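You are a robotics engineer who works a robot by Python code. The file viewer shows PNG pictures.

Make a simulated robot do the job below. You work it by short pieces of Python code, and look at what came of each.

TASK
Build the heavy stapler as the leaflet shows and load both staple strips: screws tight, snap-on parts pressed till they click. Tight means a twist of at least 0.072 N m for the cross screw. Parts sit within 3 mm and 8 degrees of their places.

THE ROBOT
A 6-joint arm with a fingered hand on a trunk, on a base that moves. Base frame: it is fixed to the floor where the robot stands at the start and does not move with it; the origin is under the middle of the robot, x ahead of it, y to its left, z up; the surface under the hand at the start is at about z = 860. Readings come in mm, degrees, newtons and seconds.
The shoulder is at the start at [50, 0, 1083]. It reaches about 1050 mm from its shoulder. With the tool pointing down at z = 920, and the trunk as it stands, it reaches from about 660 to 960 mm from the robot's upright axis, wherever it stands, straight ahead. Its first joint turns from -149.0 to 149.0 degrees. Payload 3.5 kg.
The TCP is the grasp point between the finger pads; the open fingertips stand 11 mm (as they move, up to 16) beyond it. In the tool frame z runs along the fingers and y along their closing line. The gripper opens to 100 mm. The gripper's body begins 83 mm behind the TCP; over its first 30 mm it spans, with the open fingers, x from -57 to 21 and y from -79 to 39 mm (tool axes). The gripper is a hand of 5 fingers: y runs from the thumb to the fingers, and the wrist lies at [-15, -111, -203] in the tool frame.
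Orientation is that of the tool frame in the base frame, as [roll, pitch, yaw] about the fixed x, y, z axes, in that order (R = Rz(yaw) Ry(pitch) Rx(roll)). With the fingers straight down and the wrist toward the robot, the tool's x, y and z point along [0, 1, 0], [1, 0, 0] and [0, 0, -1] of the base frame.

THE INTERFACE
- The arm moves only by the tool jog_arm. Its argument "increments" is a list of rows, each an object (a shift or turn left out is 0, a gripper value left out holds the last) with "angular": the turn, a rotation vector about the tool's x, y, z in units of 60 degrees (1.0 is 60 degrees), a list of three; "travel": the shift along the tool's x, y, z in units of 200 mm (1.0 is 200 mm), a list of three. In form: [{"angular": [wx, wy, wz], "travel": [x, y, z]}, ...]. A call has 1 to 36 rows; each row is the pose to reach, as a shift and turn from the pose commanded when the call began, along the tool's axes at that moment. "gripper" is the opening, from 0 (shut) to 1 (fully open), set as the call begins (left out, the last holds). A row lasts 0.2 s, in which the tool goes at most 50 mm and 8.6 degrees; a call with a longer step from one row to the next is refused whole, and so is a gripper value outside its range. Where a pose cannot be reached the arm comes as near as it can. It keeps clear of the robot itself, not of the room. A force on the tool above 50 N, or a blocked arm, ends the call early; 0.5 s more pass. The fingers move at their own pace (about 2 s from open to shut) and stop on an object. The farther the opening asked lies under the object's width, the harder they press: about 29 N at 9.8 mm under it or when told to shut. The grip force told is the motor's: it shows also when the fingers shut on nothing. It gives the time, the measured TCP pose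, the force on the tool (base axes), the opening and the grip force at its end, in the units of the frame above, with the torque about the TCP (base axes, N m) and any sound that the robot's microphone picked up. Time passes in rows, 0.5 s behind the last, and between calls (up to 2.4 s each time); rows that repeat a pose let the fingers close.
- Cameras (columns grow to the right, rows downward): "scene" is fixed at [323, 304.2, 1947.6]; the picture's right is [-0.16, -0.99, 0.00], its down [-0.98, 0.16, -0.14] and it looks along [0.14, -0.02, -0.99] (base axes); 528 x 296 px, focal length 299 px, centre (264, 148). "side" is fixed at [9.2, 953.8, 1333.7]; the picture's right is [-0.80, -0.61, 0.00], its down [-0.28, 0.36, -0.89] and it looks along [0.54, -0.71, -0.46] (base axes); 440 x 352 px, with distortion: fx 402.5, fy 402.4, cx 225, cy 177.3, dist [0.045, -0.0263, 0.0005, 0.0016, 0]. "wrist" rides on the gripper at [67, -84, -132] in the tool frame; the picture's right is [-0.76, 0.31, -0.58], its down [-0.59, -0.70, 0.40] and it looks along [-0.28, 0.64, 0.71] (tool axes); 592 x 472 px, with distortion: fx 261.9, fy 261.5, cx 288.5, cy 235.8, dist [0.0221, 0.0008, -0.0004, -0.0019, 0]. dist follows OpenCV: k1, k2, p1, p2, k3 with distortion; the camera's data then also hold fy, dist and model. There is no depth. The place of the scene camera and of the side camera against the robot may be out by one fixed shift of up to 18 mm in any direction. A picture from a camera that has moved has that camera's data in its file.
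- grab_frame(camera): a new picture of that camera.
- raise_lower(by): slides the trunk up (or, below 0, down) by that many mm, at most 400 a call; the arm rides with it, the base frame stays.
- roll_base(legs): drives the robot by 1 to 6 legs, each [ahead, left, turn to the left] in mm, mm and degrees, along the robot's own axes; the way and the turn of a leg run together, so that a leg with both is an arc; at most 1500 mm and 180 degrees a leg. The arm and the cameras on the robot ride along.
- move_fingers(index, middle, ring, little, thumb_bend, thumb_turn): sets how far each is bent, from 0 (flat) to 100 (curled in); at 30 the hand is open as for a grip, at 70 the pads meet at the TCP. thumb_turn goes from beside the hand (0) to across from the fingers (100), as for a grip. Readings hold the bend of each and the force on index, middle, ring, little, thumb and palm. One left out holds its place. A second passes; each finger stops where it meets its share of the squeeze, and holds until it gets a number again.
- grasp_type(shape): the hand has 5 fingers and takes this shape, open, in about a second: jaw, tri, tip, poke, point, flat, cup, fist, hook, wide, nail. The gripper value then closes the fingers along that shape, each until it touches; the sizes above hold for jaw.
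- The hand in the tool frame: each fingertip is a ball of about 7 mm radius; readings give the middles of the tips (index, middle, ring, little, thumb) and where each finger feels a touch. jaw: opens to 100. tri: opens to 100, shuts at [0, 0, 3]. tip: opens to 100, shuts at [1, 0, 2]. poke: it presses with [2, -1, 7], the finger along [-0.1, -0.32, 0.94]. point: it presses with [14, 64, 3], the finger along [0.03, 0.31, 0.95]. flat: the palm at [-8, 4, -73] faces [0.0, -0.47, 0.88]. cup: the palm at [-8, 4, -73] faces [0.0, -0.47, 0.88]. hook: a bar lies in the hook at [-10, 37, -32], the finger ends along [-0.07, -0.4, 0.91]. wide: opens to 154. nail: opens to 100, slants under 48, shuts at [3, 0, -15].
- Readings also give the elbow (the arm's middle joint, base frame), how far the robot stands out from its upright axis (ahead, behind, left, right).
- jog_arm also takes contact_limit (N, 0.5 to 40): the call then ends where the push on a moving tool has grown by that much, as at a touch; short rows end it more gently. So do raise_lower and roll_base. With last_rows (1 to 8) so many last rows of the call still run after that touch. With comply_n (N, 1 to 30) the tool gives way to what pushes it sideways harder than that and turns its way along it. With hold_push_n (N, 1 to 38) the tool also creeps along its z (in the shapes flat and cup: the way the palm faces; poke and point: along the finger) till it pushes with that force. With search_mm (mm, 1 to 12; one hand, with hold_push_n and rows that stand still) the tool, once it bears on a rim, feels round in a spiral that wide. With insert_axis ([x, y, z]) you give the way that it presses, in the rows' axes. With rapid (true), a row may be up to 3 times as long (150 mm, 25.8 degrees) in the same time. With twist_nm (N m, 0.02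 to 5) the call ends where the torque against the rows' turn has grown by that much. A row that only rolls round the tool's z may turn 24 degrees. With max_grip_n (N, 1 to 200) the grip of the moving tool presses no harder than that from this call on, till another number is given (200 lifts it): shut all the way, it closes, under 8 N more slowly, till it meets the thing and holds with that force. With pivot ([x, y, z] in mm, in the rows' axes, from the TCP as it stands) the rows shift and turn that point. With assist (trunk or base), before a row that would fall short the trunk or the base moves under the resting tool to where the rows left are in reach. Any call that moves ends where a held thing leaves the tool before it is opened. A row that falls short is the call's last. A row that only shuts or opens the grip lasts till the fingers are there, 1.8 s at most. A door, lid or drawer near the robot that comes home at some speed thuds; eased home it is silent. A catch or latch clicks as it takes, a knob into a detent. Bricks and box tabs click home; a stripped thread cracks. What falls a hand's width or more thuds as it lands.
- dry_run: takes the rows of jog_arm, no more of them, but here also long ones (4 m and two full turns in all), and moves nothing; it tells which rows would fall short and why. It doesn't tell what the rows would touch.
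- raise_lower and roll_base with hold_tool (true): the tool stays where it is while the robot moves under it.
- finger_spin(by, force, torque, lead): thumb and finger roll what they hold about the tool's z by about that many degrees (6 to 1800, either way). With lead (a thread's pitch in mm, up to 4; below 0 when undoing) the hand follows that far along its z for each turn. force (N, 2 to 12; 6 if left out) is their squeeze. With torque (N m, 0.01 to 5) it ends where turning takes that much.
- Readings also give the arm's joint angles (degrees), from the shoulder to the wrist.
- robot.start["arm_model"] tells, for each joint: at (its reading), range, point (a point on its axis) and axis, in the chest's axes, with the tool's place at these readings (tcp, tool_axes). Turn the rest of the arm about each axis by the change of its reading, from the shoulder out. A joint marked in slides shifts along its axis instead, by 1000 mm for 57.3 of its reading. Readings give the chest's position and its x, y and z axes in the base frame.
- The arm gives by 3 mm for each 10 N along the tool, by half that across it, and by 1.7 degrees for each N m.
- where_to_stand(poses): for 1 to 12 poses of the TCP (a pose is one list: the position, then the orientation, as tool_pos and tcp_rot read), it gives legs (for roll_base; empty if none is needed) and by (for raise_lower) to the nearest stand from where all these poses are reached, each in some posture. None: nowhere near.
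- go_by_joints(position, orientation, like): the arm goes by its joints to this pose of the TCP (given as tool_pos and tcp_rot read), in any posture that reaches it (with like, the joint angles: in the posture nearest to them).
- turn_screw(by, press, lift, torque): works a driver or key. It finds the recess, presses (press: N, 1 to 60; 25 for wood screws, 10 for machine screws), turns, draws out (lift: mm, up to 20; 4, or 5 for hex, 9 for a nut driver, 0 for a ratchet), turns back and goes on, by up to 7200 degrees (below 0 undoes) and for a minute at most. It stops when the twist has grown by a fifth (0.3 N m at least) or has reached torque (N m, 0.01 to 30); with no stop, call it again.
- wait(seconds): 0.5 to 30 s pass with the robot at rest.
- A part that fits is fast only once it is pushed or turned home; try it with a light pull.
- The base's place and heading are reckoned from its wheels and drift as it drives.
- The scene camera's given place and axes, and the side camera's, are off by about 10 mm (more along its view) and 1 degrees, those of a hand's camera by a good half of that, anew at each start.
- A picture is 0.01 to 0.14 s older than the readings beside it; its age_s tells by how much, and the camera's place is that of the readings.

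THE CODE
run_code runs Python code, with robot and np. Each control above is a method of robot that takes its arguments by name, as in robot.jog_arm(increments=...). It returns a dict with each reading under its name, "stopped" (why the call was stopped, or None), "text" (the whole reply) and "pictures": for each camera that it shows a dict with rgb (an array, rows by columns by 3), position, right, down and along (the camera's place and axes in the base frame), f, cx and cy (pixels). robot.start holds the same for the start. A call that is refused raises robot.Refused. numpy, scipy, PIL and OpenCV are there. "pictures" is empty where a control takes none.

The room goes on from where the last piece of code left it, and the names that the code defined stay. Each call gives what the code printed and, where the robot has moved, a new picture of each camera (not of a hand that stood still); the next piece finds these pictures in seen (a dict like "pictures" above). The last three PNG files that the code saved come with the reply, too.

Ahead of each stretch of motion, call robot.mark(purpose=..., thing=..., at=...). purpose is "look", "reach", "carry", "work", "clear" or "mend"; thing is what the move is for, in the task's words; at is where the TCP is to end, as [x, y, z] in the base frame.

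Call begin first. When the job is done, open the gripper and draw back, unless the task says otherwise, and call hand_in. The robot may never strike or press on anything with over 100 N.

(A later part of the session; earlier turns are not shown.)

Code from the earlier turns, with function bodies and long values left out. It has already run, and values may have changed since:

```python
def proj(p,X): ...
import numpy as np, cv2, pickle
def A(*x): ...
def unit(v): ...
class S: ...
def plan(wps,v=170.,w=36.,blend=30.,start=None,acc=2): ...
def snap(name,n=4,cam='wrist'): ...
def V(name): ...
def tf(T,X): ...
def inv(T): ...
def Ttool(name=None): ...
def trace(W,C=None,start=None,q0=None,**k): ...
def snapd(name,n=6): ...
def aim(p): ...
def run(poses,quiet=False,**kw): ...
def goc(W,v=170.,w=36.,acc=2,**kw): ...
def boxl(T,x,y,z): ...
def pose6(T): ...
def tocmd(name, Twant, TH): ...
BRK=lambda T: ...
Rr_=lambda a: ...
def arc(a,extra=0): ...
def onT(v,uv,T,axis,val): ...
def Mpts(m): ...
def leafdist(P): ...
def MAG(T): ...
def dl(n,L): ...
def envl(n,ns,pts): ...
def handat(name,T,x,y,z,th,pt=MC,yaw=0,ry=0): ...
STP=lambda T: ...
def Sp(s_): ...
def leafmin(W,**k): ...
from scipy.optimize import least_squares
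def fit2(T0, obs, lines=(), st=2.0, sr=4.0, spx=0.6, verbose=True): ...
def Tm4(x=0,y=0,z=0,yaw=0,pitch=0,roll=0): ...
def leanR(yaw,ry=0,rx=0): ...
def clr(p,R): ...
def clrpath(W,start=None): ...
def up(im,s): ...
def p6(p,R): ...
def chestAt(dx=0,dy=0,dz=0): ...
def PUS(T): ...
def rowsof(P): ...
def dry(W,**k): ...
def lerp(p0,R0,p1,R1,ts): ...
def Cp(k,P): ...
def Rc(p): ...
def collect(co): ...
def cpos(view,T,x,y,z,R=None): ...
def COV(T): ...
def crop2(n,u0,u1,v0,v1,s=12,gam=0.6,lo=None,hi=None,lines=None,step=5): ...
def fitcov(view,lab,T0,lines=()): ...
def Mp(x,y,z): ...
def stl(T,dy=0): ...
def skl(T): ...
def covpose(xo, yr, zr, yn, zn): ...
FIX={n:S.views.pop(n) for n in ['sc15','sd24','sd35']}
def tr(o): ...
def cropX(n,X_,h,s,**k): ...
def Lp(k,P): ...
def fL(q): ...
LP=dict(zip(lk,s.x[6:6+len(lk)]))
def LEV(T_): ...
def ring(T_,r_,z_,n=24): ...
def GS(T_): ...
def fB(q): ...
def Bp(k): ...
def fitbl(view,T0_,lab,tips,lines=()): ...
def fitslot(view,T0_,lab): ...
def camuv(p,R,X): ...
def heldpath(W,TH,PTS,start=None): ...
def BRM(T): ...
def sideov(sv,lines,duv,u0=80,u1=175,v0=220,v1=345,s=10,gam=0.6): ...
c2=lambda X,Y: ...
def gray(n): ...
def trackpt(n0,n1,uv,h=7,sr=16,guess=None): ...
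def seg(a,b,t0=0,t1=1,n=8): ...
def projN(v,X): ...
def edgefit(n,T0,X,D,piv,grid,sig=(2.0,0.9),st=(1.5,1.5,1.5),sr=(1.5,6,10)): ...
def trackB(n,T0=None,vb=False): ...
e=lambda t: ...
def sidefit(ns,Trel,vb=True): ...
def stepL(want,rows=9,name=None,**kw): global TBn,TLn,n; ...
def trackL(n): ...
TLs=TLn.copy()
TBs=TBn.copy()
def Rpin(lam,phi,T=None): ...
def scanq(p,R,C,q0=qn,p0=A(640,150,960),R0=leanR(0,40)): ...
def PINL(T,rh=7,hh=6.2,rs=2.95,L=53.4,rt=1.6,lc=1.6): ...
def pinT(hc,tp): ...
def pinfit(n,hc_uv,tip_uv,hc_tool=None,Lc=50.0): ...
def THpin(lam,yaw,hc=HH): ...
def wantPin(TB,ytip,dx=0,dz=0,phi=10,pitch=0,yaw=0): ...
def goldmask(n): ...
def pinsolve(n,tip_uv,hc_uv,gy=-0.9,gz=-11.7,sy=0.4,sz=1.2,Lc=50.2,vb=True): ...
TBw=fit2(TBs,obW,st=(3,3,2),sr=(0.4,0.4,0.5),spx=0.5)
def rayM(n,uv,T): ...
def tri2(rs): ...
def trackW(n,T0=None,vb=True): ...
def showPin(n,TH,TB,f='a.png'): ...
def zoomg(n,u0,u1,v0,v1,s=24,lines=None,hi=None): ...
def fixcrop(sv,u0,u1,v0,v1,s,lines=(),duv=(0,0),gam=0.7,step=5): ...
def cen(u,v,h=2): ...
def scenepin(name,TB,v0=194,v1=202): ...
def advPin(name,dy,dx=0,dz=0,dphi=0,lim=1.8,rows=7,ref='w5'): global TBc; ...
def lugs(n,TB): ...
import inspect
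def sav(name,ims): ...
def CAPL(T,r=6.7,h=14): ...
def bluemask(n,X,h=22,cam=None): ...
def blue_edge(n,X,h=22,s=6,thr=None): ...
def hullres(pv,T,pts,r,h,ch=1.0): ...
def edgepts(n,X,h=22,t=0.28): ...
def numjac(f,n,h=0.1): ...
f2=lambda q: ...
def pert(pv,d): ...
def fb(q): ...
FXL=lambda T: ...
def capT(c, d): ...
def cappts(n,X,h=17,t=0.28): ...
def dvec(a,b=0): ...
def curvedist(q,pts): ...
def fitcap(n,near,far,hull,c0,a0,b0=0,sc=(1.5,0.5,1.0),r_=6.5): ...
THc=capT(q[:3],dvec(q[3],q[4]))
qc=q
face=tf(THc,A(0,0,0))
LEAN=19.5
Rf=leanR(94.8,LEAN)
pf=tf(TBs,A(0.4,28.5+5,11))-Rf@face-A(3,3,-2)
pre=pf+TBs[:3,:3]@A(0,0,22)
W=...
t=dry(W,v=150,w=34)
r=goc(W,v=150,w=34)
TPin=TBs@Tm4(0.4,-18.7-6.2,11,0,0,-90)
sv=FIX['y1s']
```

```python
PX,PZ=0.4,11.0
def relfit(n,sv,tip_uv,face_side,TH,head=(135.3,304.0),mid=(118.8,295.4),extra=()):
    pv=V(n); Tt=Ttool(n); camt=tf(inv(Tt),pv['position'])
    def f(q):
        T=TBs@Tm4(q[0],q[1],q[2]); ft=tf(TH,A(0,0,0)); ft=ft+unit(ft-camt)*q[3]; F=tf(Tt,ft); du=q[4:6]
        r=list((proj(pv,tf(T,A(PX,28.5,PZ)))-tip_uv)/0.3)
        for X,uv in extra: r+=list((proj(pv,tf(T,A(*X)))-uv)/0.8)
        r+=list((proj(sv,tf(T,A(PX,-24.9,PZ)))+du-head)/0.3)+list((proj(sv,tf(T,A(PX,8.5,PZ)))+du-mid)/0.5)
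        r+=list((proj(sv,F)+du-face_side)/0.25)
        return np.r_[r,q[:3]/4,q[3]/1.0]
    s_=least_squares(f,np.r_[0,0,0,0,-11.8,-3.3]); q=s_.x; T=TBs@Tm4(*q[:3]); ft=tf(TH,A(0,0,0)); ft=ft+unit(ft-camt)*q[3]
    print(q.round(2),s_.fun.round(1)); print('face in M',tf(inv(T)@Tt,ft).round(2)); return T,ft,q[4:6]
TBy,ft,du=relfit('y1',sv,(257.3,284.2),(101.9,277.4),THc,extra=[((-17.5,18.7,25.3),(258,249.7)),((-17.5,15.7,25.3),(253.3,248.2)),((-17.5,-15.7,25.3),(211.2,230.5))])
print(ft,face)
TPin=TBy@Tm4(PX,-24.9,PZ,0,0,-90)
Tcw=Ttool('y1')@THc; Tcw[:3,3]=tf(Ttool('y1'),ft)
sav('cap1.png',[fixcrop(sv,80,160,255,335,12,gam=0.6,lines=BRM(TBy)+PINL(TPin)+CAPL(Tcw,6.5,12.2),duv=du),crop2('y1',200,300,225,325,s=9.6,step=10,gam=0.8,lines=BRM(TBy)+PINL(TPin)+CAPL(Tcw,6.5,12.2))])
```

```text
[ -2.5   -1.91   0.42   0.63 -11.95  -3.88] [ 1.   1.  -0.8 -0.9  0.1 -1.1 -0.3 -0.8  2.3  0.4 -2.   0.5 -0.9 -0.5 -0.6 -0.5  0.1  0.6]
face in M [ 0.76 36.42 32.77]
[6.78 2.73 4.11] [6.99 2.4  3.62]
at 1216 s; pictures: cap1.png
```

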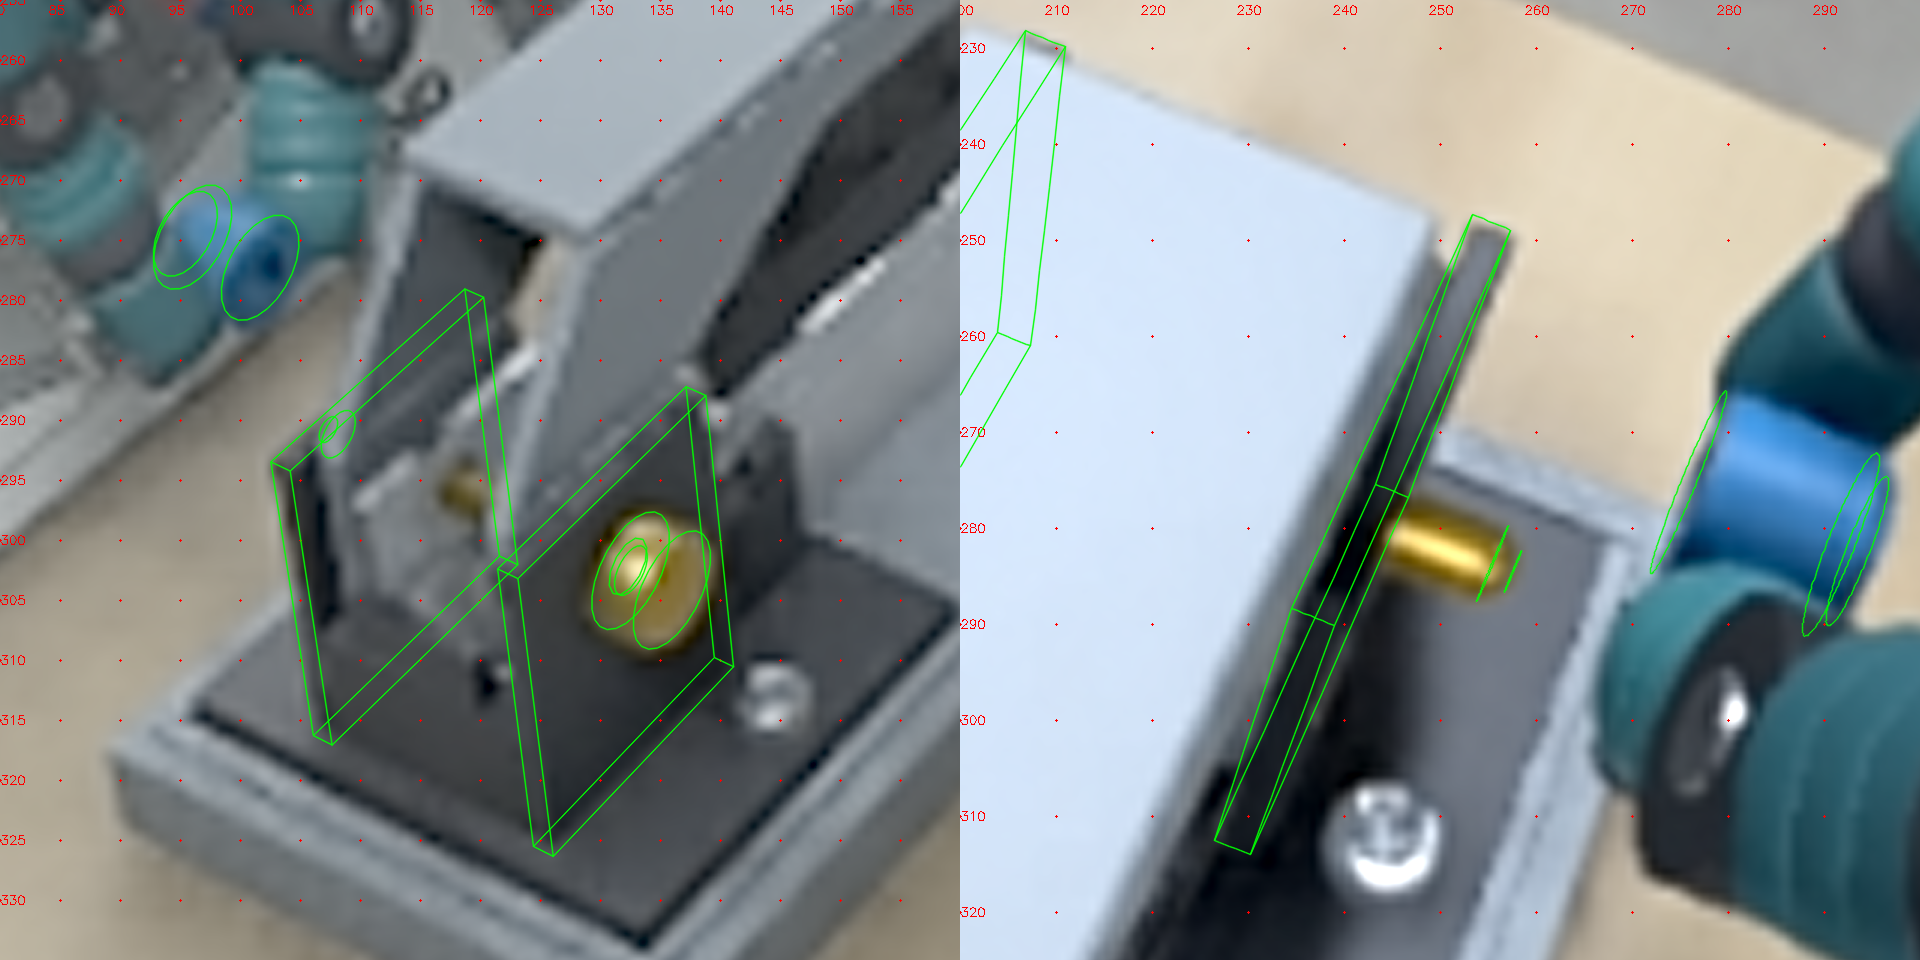

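```python
By=TBy[:3,:3]
cur=tf(inv(TBy)@Ttool('y1'),ft); dM=A(PX,31.5,PZ)-cur; print(dM)
p0=S.cp.copy(); p1=p0+By@dM
robot.mark(purpose='carry',thing='blue cap',at=p1.tolist())
r=run([(p0+By@A(dM[0]*t,dM[1]*t*t,dM[2]*t),Rf) for t in (0.15,0.4,0.65,0.85,0.96,1.0)])
print(r['fingertips'],r['finger forces'],r.get('touch'))
snapd('y2',10); snap('y2s',10,'side'); FIX['y2s']=S.views.pop('y2s'); sv2=FIX['y2s']
THc2=THc.copy(); THc2[:3,3]=ft
print('face in M',tf(inv(TBy)@Ttool('y2'),ft).round(2))
Tcw=Ttool('y2')@THc2
sav('cap1.png',[fixcrop(sv2,85,145,265,325,15,gam=0.6,lines=PINL(TPin)+CAPL(Tcw,6.5,12.2),duv=du),crop2('y2',245,305,245,305,s=15,step=5,gam=0.8,lines=BRM(TBy)+PINL(TPin)+CAPL(Tcw,6.5,12.2))])
```

```text
[ -0.36  -4.92 -21.77]
t 1217.7 pos [413.6, 688.9, 910.3] rot [-179.7, -19.5, -175.5] F [0.2, 0.1, 0.4] T [0.02, -0.01, 0.01] w 16.5 gf 2.8 stop None
    touch: [[1.7, 9.7, 3.0], -, -, -, [-0.6, -3.8, 2.4]] | joints allow a turn about the tool's z of: [110.0, -10.0] | stops so far: 1, the hardest at 53 N
    meas-cmd [ 2.04  5.05 -1.11] [-0.28 -0.02 -0.2 ] q [-45.1, 83.8, 0.0, 18.3, 40.8, -74.4, -50.9] chest z 1182.5
[[0.7, 13.5, 2.5], [-7.9, -13.9, -40.7], [-23.4, -17.4, -49.5], [-31.4, -17.4, -57.1], [-0.5, -10.0, 2.6]] [3.1, 0.0, 0.1, 0.0, 3.1, 0.1] [[1.7, 9.7, 3.0], None, None, None, [-0.6, -3.8, 2.4]]
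face in M [ 0.41 31.26 10.87]
at 1218 s; pictures: scene, wrist, side, cap1.png
```

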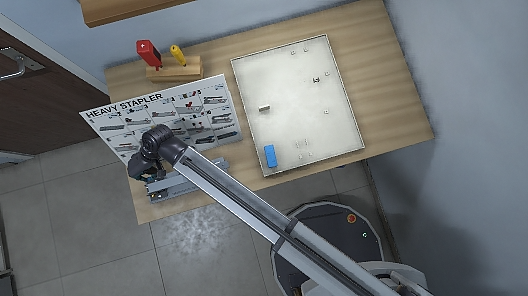

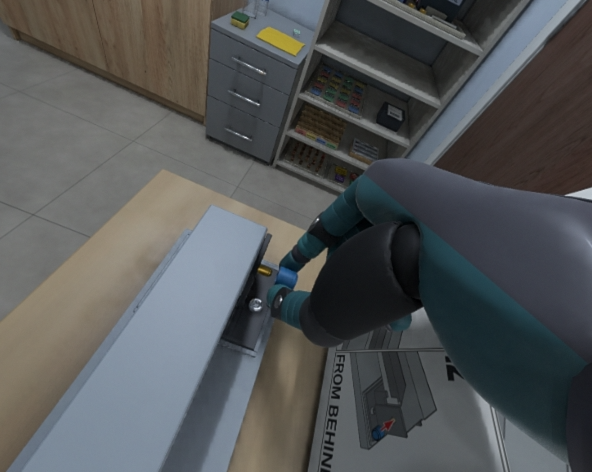

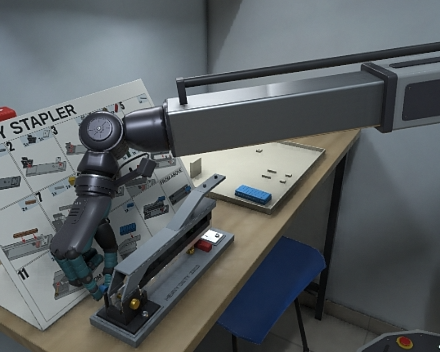

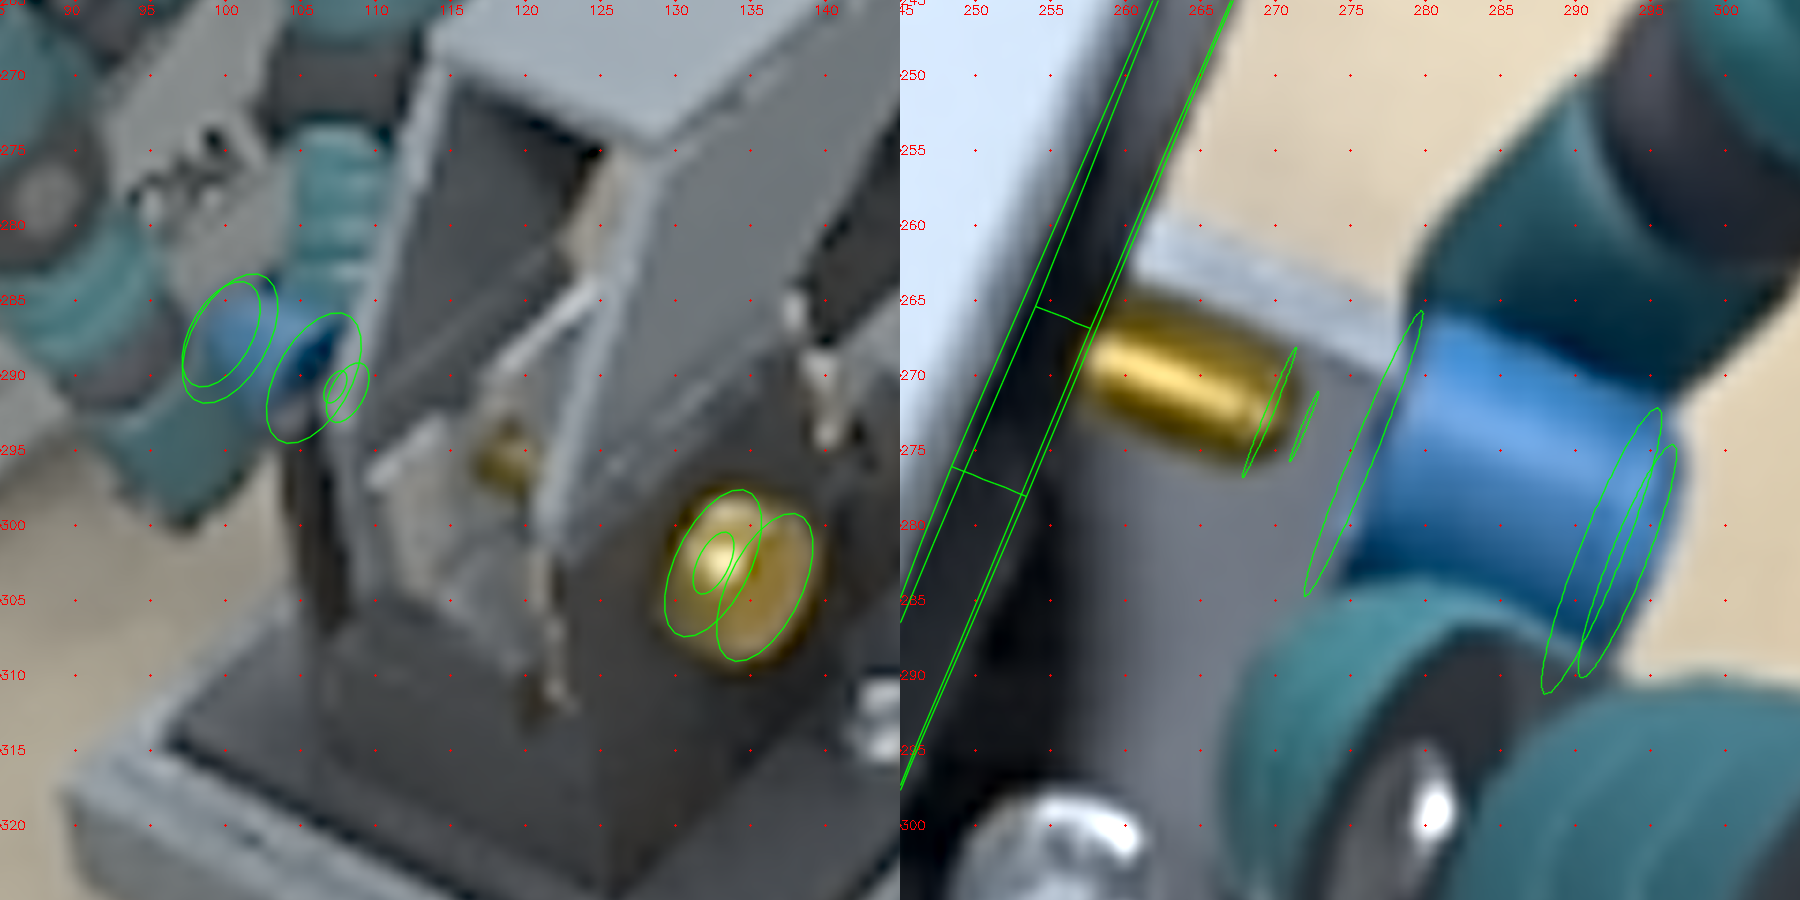

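```python
p0=S.cp.copy()
robot.mark(purpose='work',thing='blue cap',at=(p0+By@A(0,-9.5,0)).tolist())
r=run([(p0+By@A(0,-d,0),Rf) for d in (1.5,2.8,3.8,4.8,5.8,6.8,7.8,8.7,9.5)],contact_limit=1.8)
print(r['fingertips'],r['finger forces'],r.get('touch'),r.get('sound'))
snapd('y3',10); snap('y3s',10,'side'); FIX['y3s']=S.views.pop('y3s'); sv2=FIX['y3s']
print('face in M',tf(inv(TBy)@Ttool('y3'),ft).round(2))
Tcw=Ttool('y3')@THc2
sav('cap1.png',[fixcrop(sv2,85,145,265,325,15,gam=0.6,lines=PINL(TPin)+CAPL(Tcw,6.5,12.2),duv=du),crop2('y3',245,305,245,305,s=15,step=5,gam=0.8,lines=BRM(TBy)+PINL(TPin)+CAPL(Tcw,6.5,12.2))])
```

```text
t 1220.0 pos [404.2, 686.8, 909.5] rot [-179.8, -19.4, -175.4] F [-0.2, 0.2, 0.2] T [0.01, -0.01, -0.01] w 16.6 gf 3.1 stop None
    touch: [[0.6, 9.3, 2.5], -, -, -, [-0.3, -4.2, 1.5]] | joints allow a turn about the tool's z of: [110.0, -10.0] | stops so far: 1, the hardest at 53 N
    meas-cmd [ 2.05  4.23 -1.9 ] [-0.18 -0.12 -0.13] q [-45.6, 83.8, 0.0, 17.8, 40.7, -74.1, -50.5] chest z 1182.5
[[1.4, 13.3, 3.7], [-7.9, -13.9, -40.7], [-23.4, -17.4, -49.5], [-31.4, -17.4, -57.1], [-0.5, -10.0, 2.6]] [3.1, 0.0, 0.0, 0.0, 3.1, 0.0] [[0.6, 9.3, 2.5], None, None, None, [-0.3, -4.2, 1.5]] None
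face in M [ 1.07 21.53 10.65]
at 1220 s; pictures: scene, wrist, side, cap1.png
```

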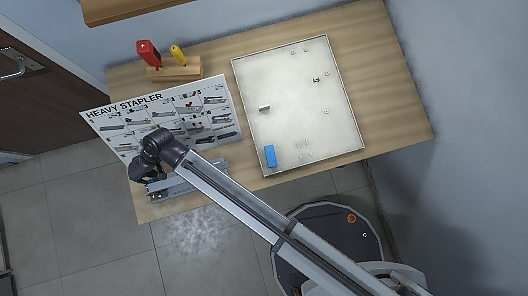

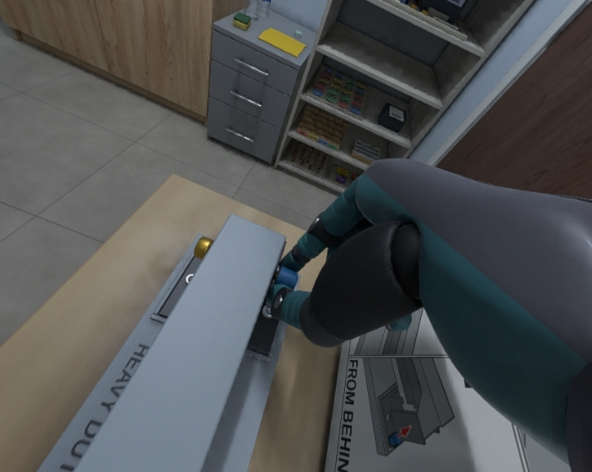

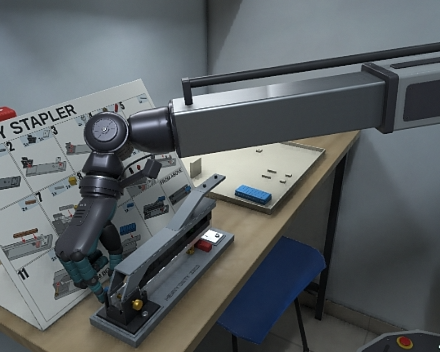

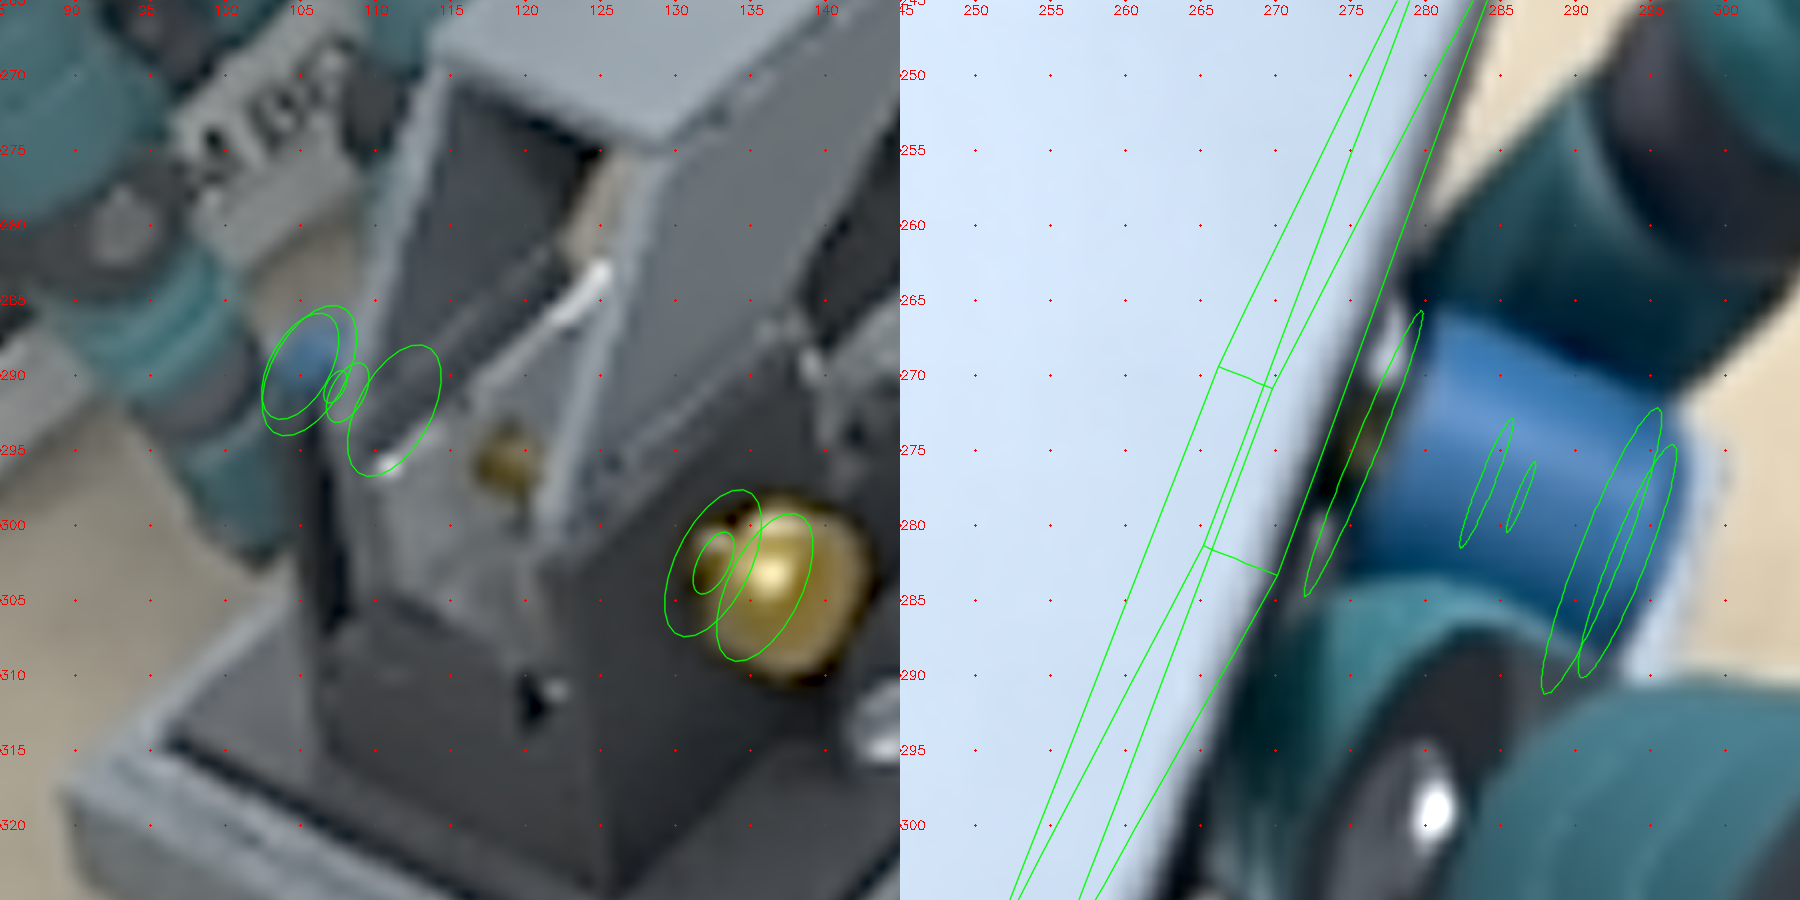

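```python
def goldc(sv,u0,u1,v0,v1):
    im=sv['f32'][v0:v1,u0:u1].astype(float); w=np.clip(im[...,0]-im[...,2]-12,0,None); yy,xx=np.mgrid[v0:v1,u0:u1]
    w=np.minimum(w,30); return A((w*xx).sum()/w.sum(),(w*yy).sum()/w.sum()),w.sum()/30
for n in ('y1s','y2s','y3s'): print(n,goldc(FIX[n],126,146,294,313))
print('px per mm',proj(sv,tf(TBy,A(PX,-28,PZ)))-proj(sv,tf(TBy,A(PX,-27,PZ))))
sav('cap1.png',[crop2('y3',262,302,255,295,s=22,step=5,gam=0.55),crop2('y3',180,240,220,280,s=14.6,step=5,gam=0.8,lines=PINL(TPin@Tm4(0,0,-6))+BRM(TBy))])
```

```text
y1s (array([134.37, 303.25]), np.float64(76.94000020374854))
y2s (array([134.42, 303.29]), np.float64(81.68000006179015))
y3s (array([137.05, 303.94]), np.float64(86.7899997929732))
px per mm [0.56 0.26]
at 1220 s; pictures: cap1.png
```

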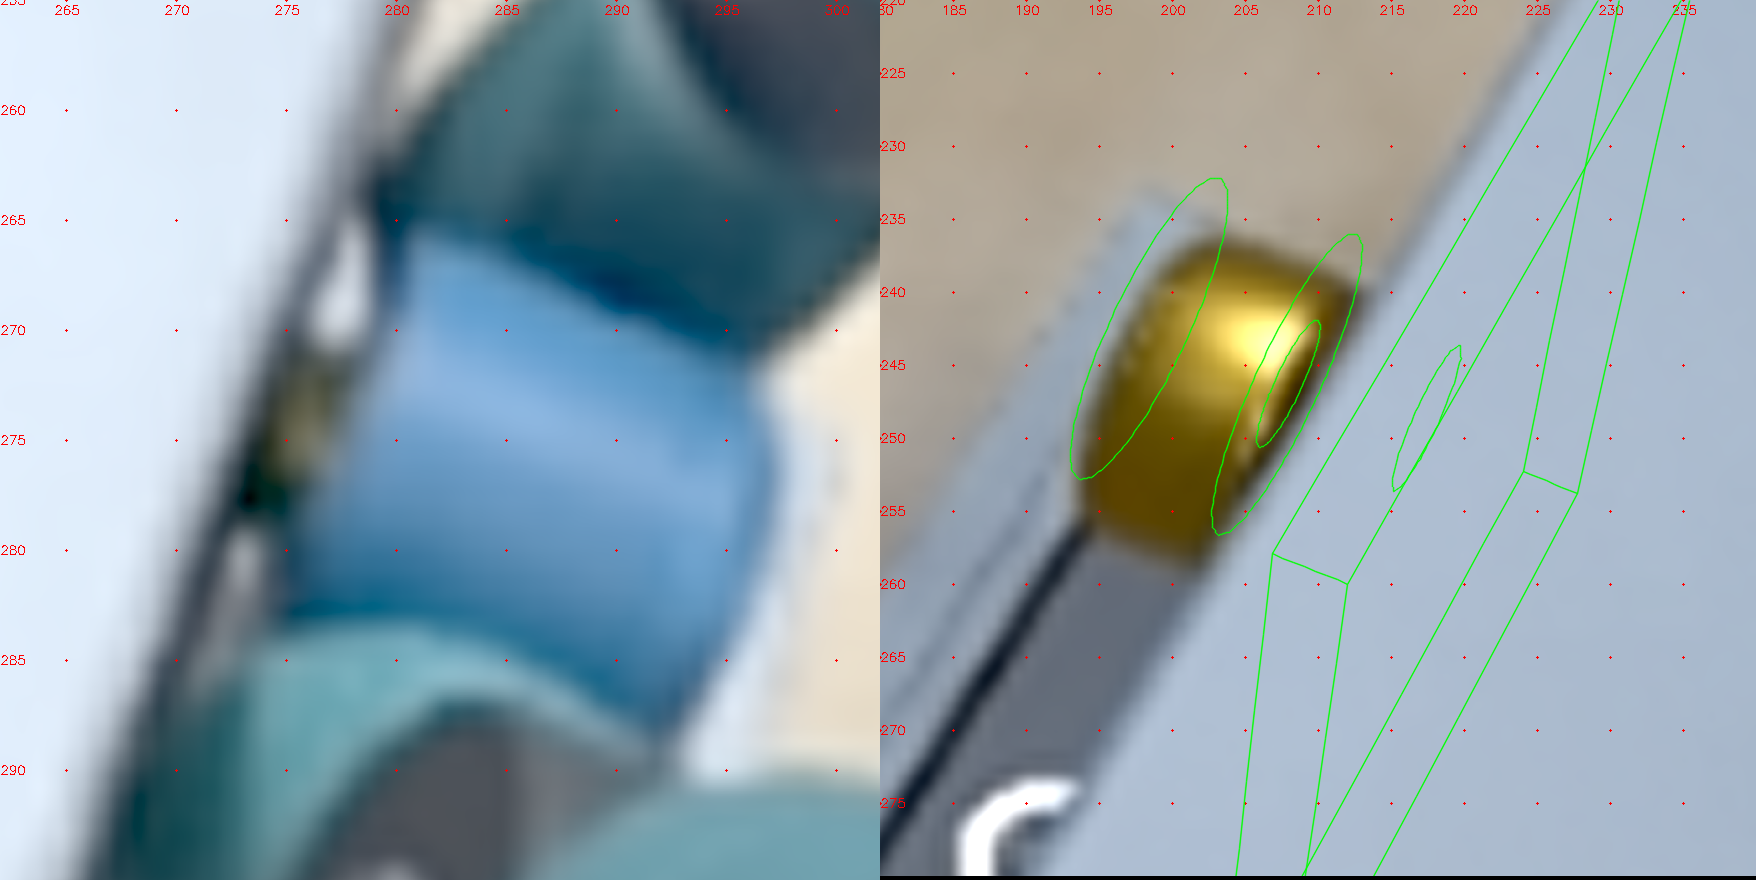

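```python
offc=Ttool('y3')[:3,3]-S.cp; print(offc)
def cmdM(Xm,R,pt): return tf(TBy,np.array(Xm,float))-R@np.array(pt,float)-offc
TH_=A(-0.5,-10,2.6)
Rn=leanR(96,-20,12)
p0=S.cp.copy()
Wn=[(p0+By@A(0,8,1),Rf,40),(cmdM((0,38,45),leanR(95,17),(0,0,0)),leanR(95,17)),(cmdM((-3,26,84),leanR(95,9,3),(0,0,0)),leanR(95,9,3)),(cmdM((-10,-22,88),leanR(96,-6,8),(0,0,0)),leanR(96,-6,8)),
    (cmdM((-12,-52,60),leanR(96,-17,11),(0,0,0)),leanR(96,-17,11)),(cmdM((0.4,-47,11.5),Rn,TH_),Rn,70)]
print(dry(Wn,v=110,w=30)[:300]); print(clrpath(Wn)); Q=trace(Wn,v=110,w=30)
# rough hand model as balls against the lever and cheeks
HB=[((0.7,13.5,2.5),7),((3,30,-15),8),((5,44,-40),9),((-0.5,-10,2.6),9),((0,-22,-12),10),((0,-38,-35),13),((0,-50,-60),17),
    ((-8,-14,-41),8),((-10,0,-29),8),((-11,22,-31),9),((-23,-17,-49),8),((-26,-3,-35),8),((-27,19,-36),9),((-31,-17,-57),7),((-38,-5,-45),8),((-42,15,-46),8),((-48,30,-75),10),((-45,-20,-90),13)]
def stapdist(m):
    def box(m,x,y,z): d=np.maximum(0,np.maximum(A(x[0],y[0],z[0])-m,m-A(x[1],y[1],z[1]))); return np.linalg.norm(d)
    lev=[box(m,(x0,240),(-15,15),(0,zt)) for x0,zt in ((-14,26),(-9,35),(-4.5,43),(0,51),(4,58))]
    return min(lev+[box(m,(-18,16.5),(-19,19),(-20,26)),box(m,(-32,270),(-40,40),(-40,-18))])
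def handclr(W,**k):
    out=[]
    for p,R in plan(W,**k):
        d=[stapdist(tf(inv(TBy),p+offc+R@A(*c)))-r_ for c,r_ in HB]; out.append((round(min(d)),int(np.argmin(d))))
    return out
print(handclr(Wn,v=110,w=30))
print(handclr([(cmdM((0.4,-33,11.5),Rn,TH_),Rn)],start=Wn[-1][:2],v=20))
```

```text
[ 3.33  4.19 -1.59]
every row is in reach
fingertips at the last pose, as now bent (base frame): [[327.0, 703.0, 903.0], [321.0, 685.0, 952.0], [332.0, 684.0, 965.0], [337.0, 686.0, 976.0], [329.0, 681.0, 908.0]]
{'dmin': np.int64(678), 'dmax': np.int64(789), 'wrist': np.int64(100), 'cam': np.int64(161), 'hand': np.int64(28), 'icam': 0, 'n': 13}
n 15 min [-61.3  83.9   0.   11.3  -1.1 -74.5 -50.8] max [-45.4  91.5   0.   17.6  40.9 -53.4 -38.6] end [-61.3  85.1   0.   11.3  -1.1 -53.4 -38.6] bad []
[(2, 3), (6, 3), (9, 3), (10, 3), (8, 3), (14, 3), (17, 3), (17, 3), (17, 3), (21, 3), (26, 3), (24, 3), (20, 3), (17, 14), (15, 14)]
[(15, 14), (13, 11), (11, 11), (8, 3), (6, 3), (5, 3)]
at 1220 s; pictures: scene, wrist, side
```

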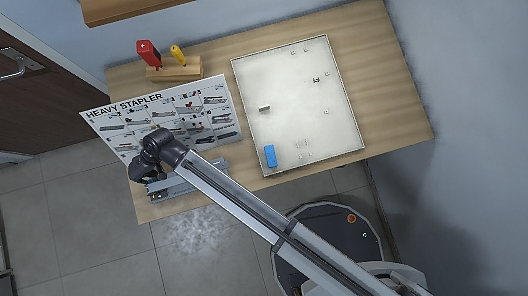

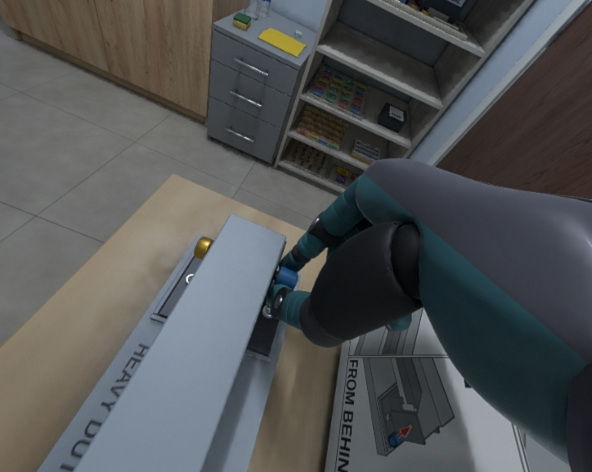

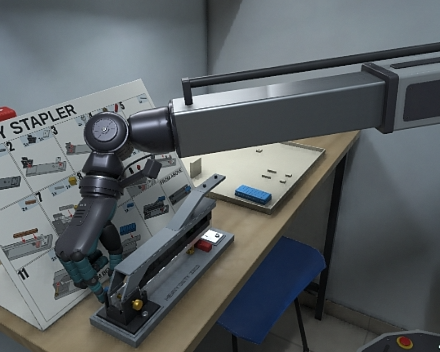

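```python
robot.mark(purpose='mend',thing='hinge pin',at=Wn[-1][0].tolist())
st_=(p0+By@A(0,6,0.3),Rf)
poses=[(p0+By@A(0,2.5,0),Rf),st_]+plan(Wn[1:],v=110,w=30,start=st_)
r=run(poses)
print(r['fingertips'],r['finger forces'],r.get('touch'))
snapd('y4',8); snap('y4s',8,'side'); FIX['y4s']=S.views.pop('y4s'); sv2=FIX['y4s']
print('thumb in M',tf(inv(TBy)@Ttool('y4'),TH_).round(2))
TP5=TPin@Tm4(0,0,-5.3)
sav('cap1.png',[fixcrop(sv2,90,190,235,335,9,gam=0.6,lines=PINL(TP5)+CAPL(Ttool('y4')@THc2,6.5,12.2),duv=du,step=10),crop2('y4',250,350,235,335,s=9,step=10,gam=0.8,lines=BRM(TBy)+PINL(TP5)+CAPL(Ttool('y4')@THc2,6.5,12.2))])
```

```text
t 1223.8 pos [327.1, 690.0, 908.2] rot [-167.8, 20.1, -173.8] F [-0.3, -0.4, 0.0] T [0.02, -0.06, 0.01] w 16.6 gf 3.3 stop None
    touch: [[1.9, 9.1, 2.4], -, -, -, [-0.8, -4.1, 2.4]] | joints allow a turn about the tool's z of: [140.0, -70.0] | stops so far: 1, the hardest at 53 N
    meas-cmd [ 2.61  3.73 -2.62] [-0.18 -0.12  0.13] q [-61.2, 85.0, 0.0, 11.7, -1.1, -53.4, -38.8] chest z 1182.5
[[1.4, 13.3, 3.7], [-7.9, -13.9, -40.7], [-23.4, -17.4, -49.5], [-31.4, -17.4, -57.1], [-0.5, -10.0, 2.6]] [3.0, 0.0, 0.1, 0.0, 2.9, 0.0] [[1.9, 9.1, 2.4], None, None, None, [-0.8, -4.1, 2.4]]
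thumb in M [  0.97 -46.45  10.89]
at 1224 s; pictures: scene, wrist, side, cap1.png
```

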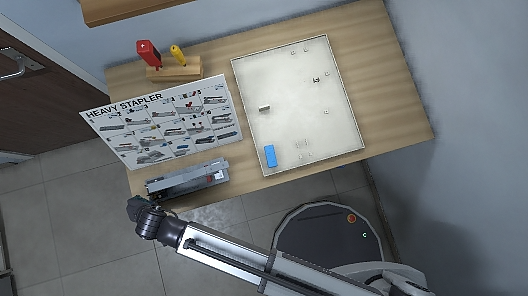

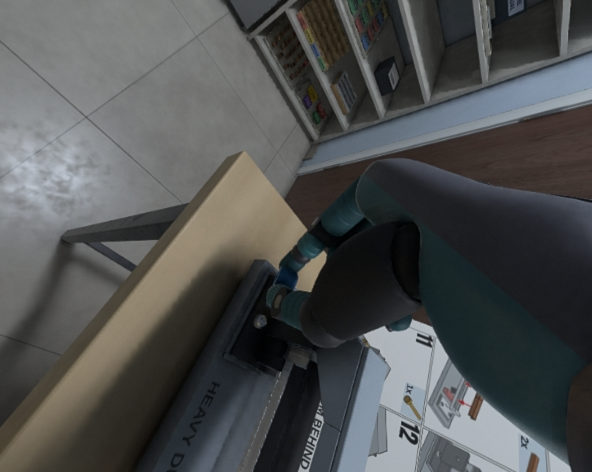

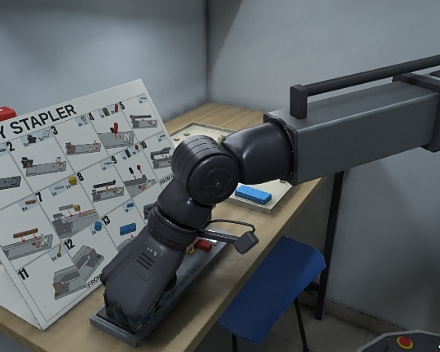

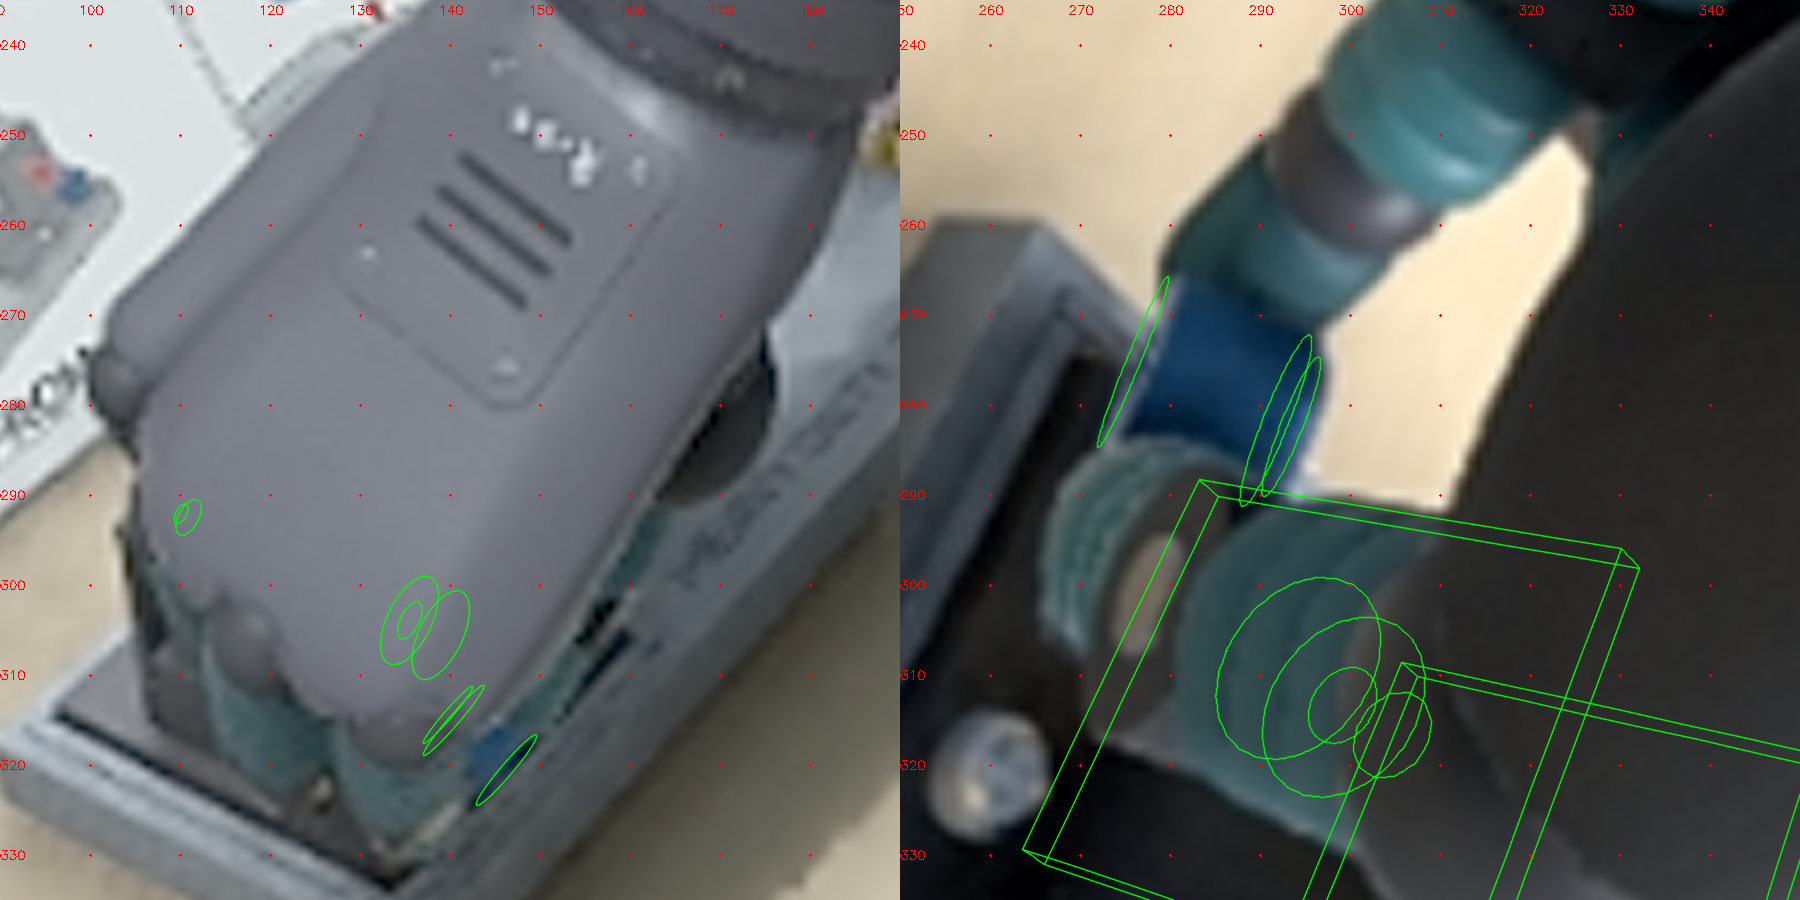

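```python
p0=S.cp.copy()
robot.mark(purpose='mend',thing='hinge pin',at=(p0+By@A(0,13,0)).tolist())
r=run([(p0+By@A(-0.3,d,0.3),Rn) for d in (3,6,8.5,10.3,11.5,12.5,13.4,14.2,15,15.8,16.6)],contact_limit=1.8)
print(r['fingertips'],r['finger forces'],r.get('touch'),r.get('sound'))
snapd('y5',8)
print('thumb in M',tf(inv(TBy)@Ttool('y5'),TH_).round(2))
if r.get('touch'): print([None if t is None else tf(inv(TBy)@Ttool('y5'),A(*t)).round(1) for t in r['touch']])
sav('cap1.png',[crop2('y5',240,340,235,335,s=9,step=10,gam=0.8,lines=BRM(TBy)+PINL(TPin)+CAPL(Ttool('y5')@THc2,6.5,12.2))])
```

```text
t 1226.9 pos [341.4, 693.5, 909.2] rot [-167.9, 20.1, -173.9] F [-2.9, 0.6, -1.7] T [0.0, 0.04, -0.01] w 17.4 gf 2.8 stop stopped in row 11: the force on the tool changed by as much as was asked; the commanded pose now lies on the row's line, as far along as the tool got
    touch: [[1.1, 9.2, 1.4], -, -, -, [-1.3, -6.9, 6.3]] | joints allow a turn about the tool's z of: [130.0, -70.0] | stops so far: 1, the hardest at 53 N | stopped in row 11: the force on the tool changed by as much as was asked; the commanded pose now lies on the row's line, as far along as the tool got
    meas-cmd [ 3.   3.  -2.2] [-0.08 -0.11  0.07] q [-60.2, 85.1, 0.0, 12.2, -0.5, -53.5, -39.9] chest z 1183.0
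[[1.4, 13.3, 3.7], [-7.9, -13.9, -40.7], [-23.4, -17.4, -49.5], [-31.4, -17.4, -57.1], [0.8, -9.5, 2.6]] [2.7, 0.0, 0.1, 0.0, 4.7, 0.0] [[1.1, 9.2, 1.4], None, None, None, [-1.3, -6.9, 6.3]] None
thumb in M [ -0.61 -32.12  11.19]
[array([-19.6, -32.1,   7.9]), None, None, None, array([ -2.8, -29.8,   7.4])]
at 1227 s; pictures: scene, wrist, side, cap1.png
```

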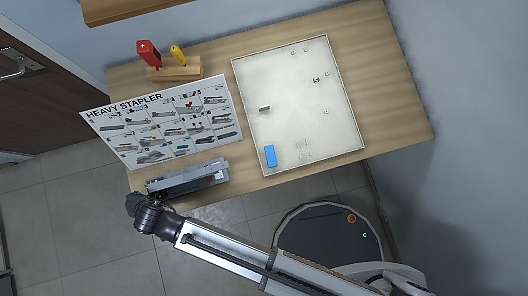

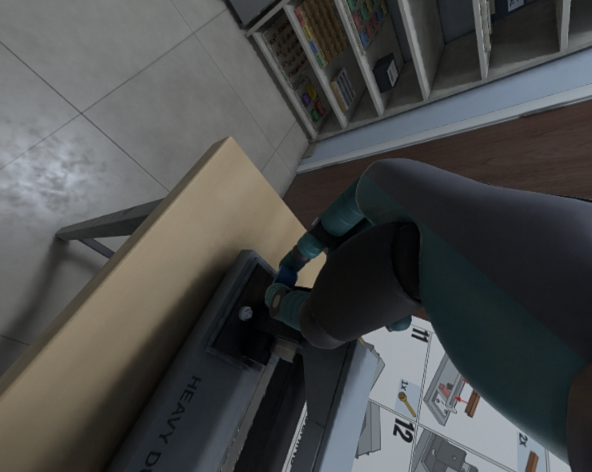

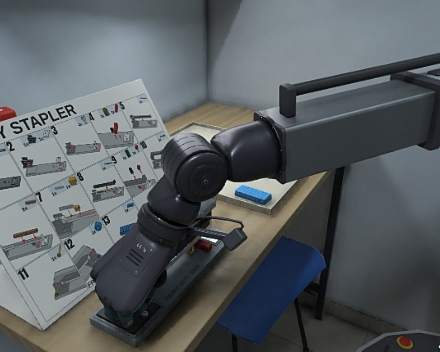

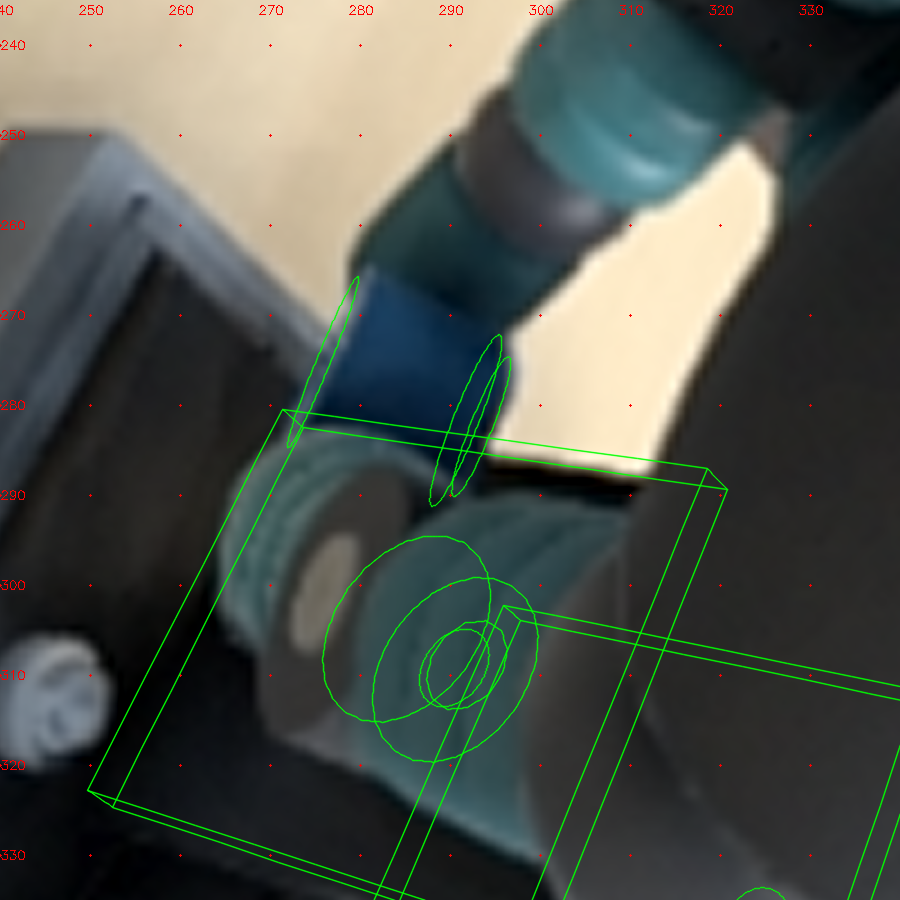

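```python
for n in ('y1','y2','y3','y4','y5'):
    v=S.views[n]; print(n,Ttool(n)[:3,3].round(2),v['tp'],np.round(v['position'],2),v['cp'].round(2))
print(TBy.round(4))
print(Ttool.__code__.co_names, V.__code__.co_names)
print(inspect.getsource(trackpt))
sav('cap1.png',[crop2('y2',240,300,225,290,s=14,step=5,gam=0.7,lines=BRM(TBy)+PINL(TPin)),crop2('y3',250,310,225,290,s=14,step=5,gam=0.7,lines=BRM(TBy)+PINL(TP5))])
```

```text
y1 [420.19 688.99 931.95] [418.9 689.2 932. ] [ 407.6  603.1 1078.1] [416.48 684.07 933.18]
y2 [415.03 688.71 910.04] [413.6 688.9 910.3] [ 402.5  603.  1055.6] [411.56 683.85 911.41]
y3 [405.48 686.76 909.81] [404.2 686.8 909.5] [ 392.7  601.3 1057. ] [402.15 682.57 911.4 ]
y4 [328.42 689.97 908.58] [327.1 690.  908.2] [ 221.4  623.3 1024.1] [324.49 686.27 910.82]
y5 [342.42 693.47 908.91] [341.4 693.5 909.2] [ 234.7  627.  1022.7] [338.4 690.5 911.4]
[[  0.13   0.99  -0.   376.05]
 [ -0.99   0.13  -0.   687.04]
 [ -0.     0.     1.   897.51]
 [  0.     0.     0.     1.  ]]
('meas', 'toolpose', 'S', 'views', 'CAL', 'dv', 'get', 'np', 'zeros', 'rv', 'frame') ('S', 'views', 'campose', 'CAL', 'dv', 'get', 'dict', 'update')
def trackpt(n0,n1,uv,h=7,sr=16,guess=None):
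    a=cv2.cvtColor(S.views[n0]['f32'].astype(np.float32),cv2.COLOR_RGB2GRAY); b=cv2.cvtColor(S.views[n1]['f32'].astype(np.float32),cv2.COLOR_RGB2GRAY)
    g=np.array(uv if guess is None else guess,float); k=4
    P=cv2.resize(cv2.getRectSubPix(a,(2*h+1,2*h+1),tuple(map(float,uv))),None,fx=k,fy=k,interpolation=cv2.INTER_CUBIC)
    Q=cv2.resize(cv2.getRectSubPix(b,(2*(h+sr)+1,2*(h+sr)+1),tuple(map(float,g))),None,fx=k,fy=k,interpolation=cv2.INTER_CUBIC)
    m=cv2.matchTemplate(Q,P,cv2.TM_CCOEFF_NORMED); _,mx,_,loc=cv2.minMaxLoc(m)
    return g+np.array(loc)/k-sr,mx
at 1227 s; pictures: cap1.png
```

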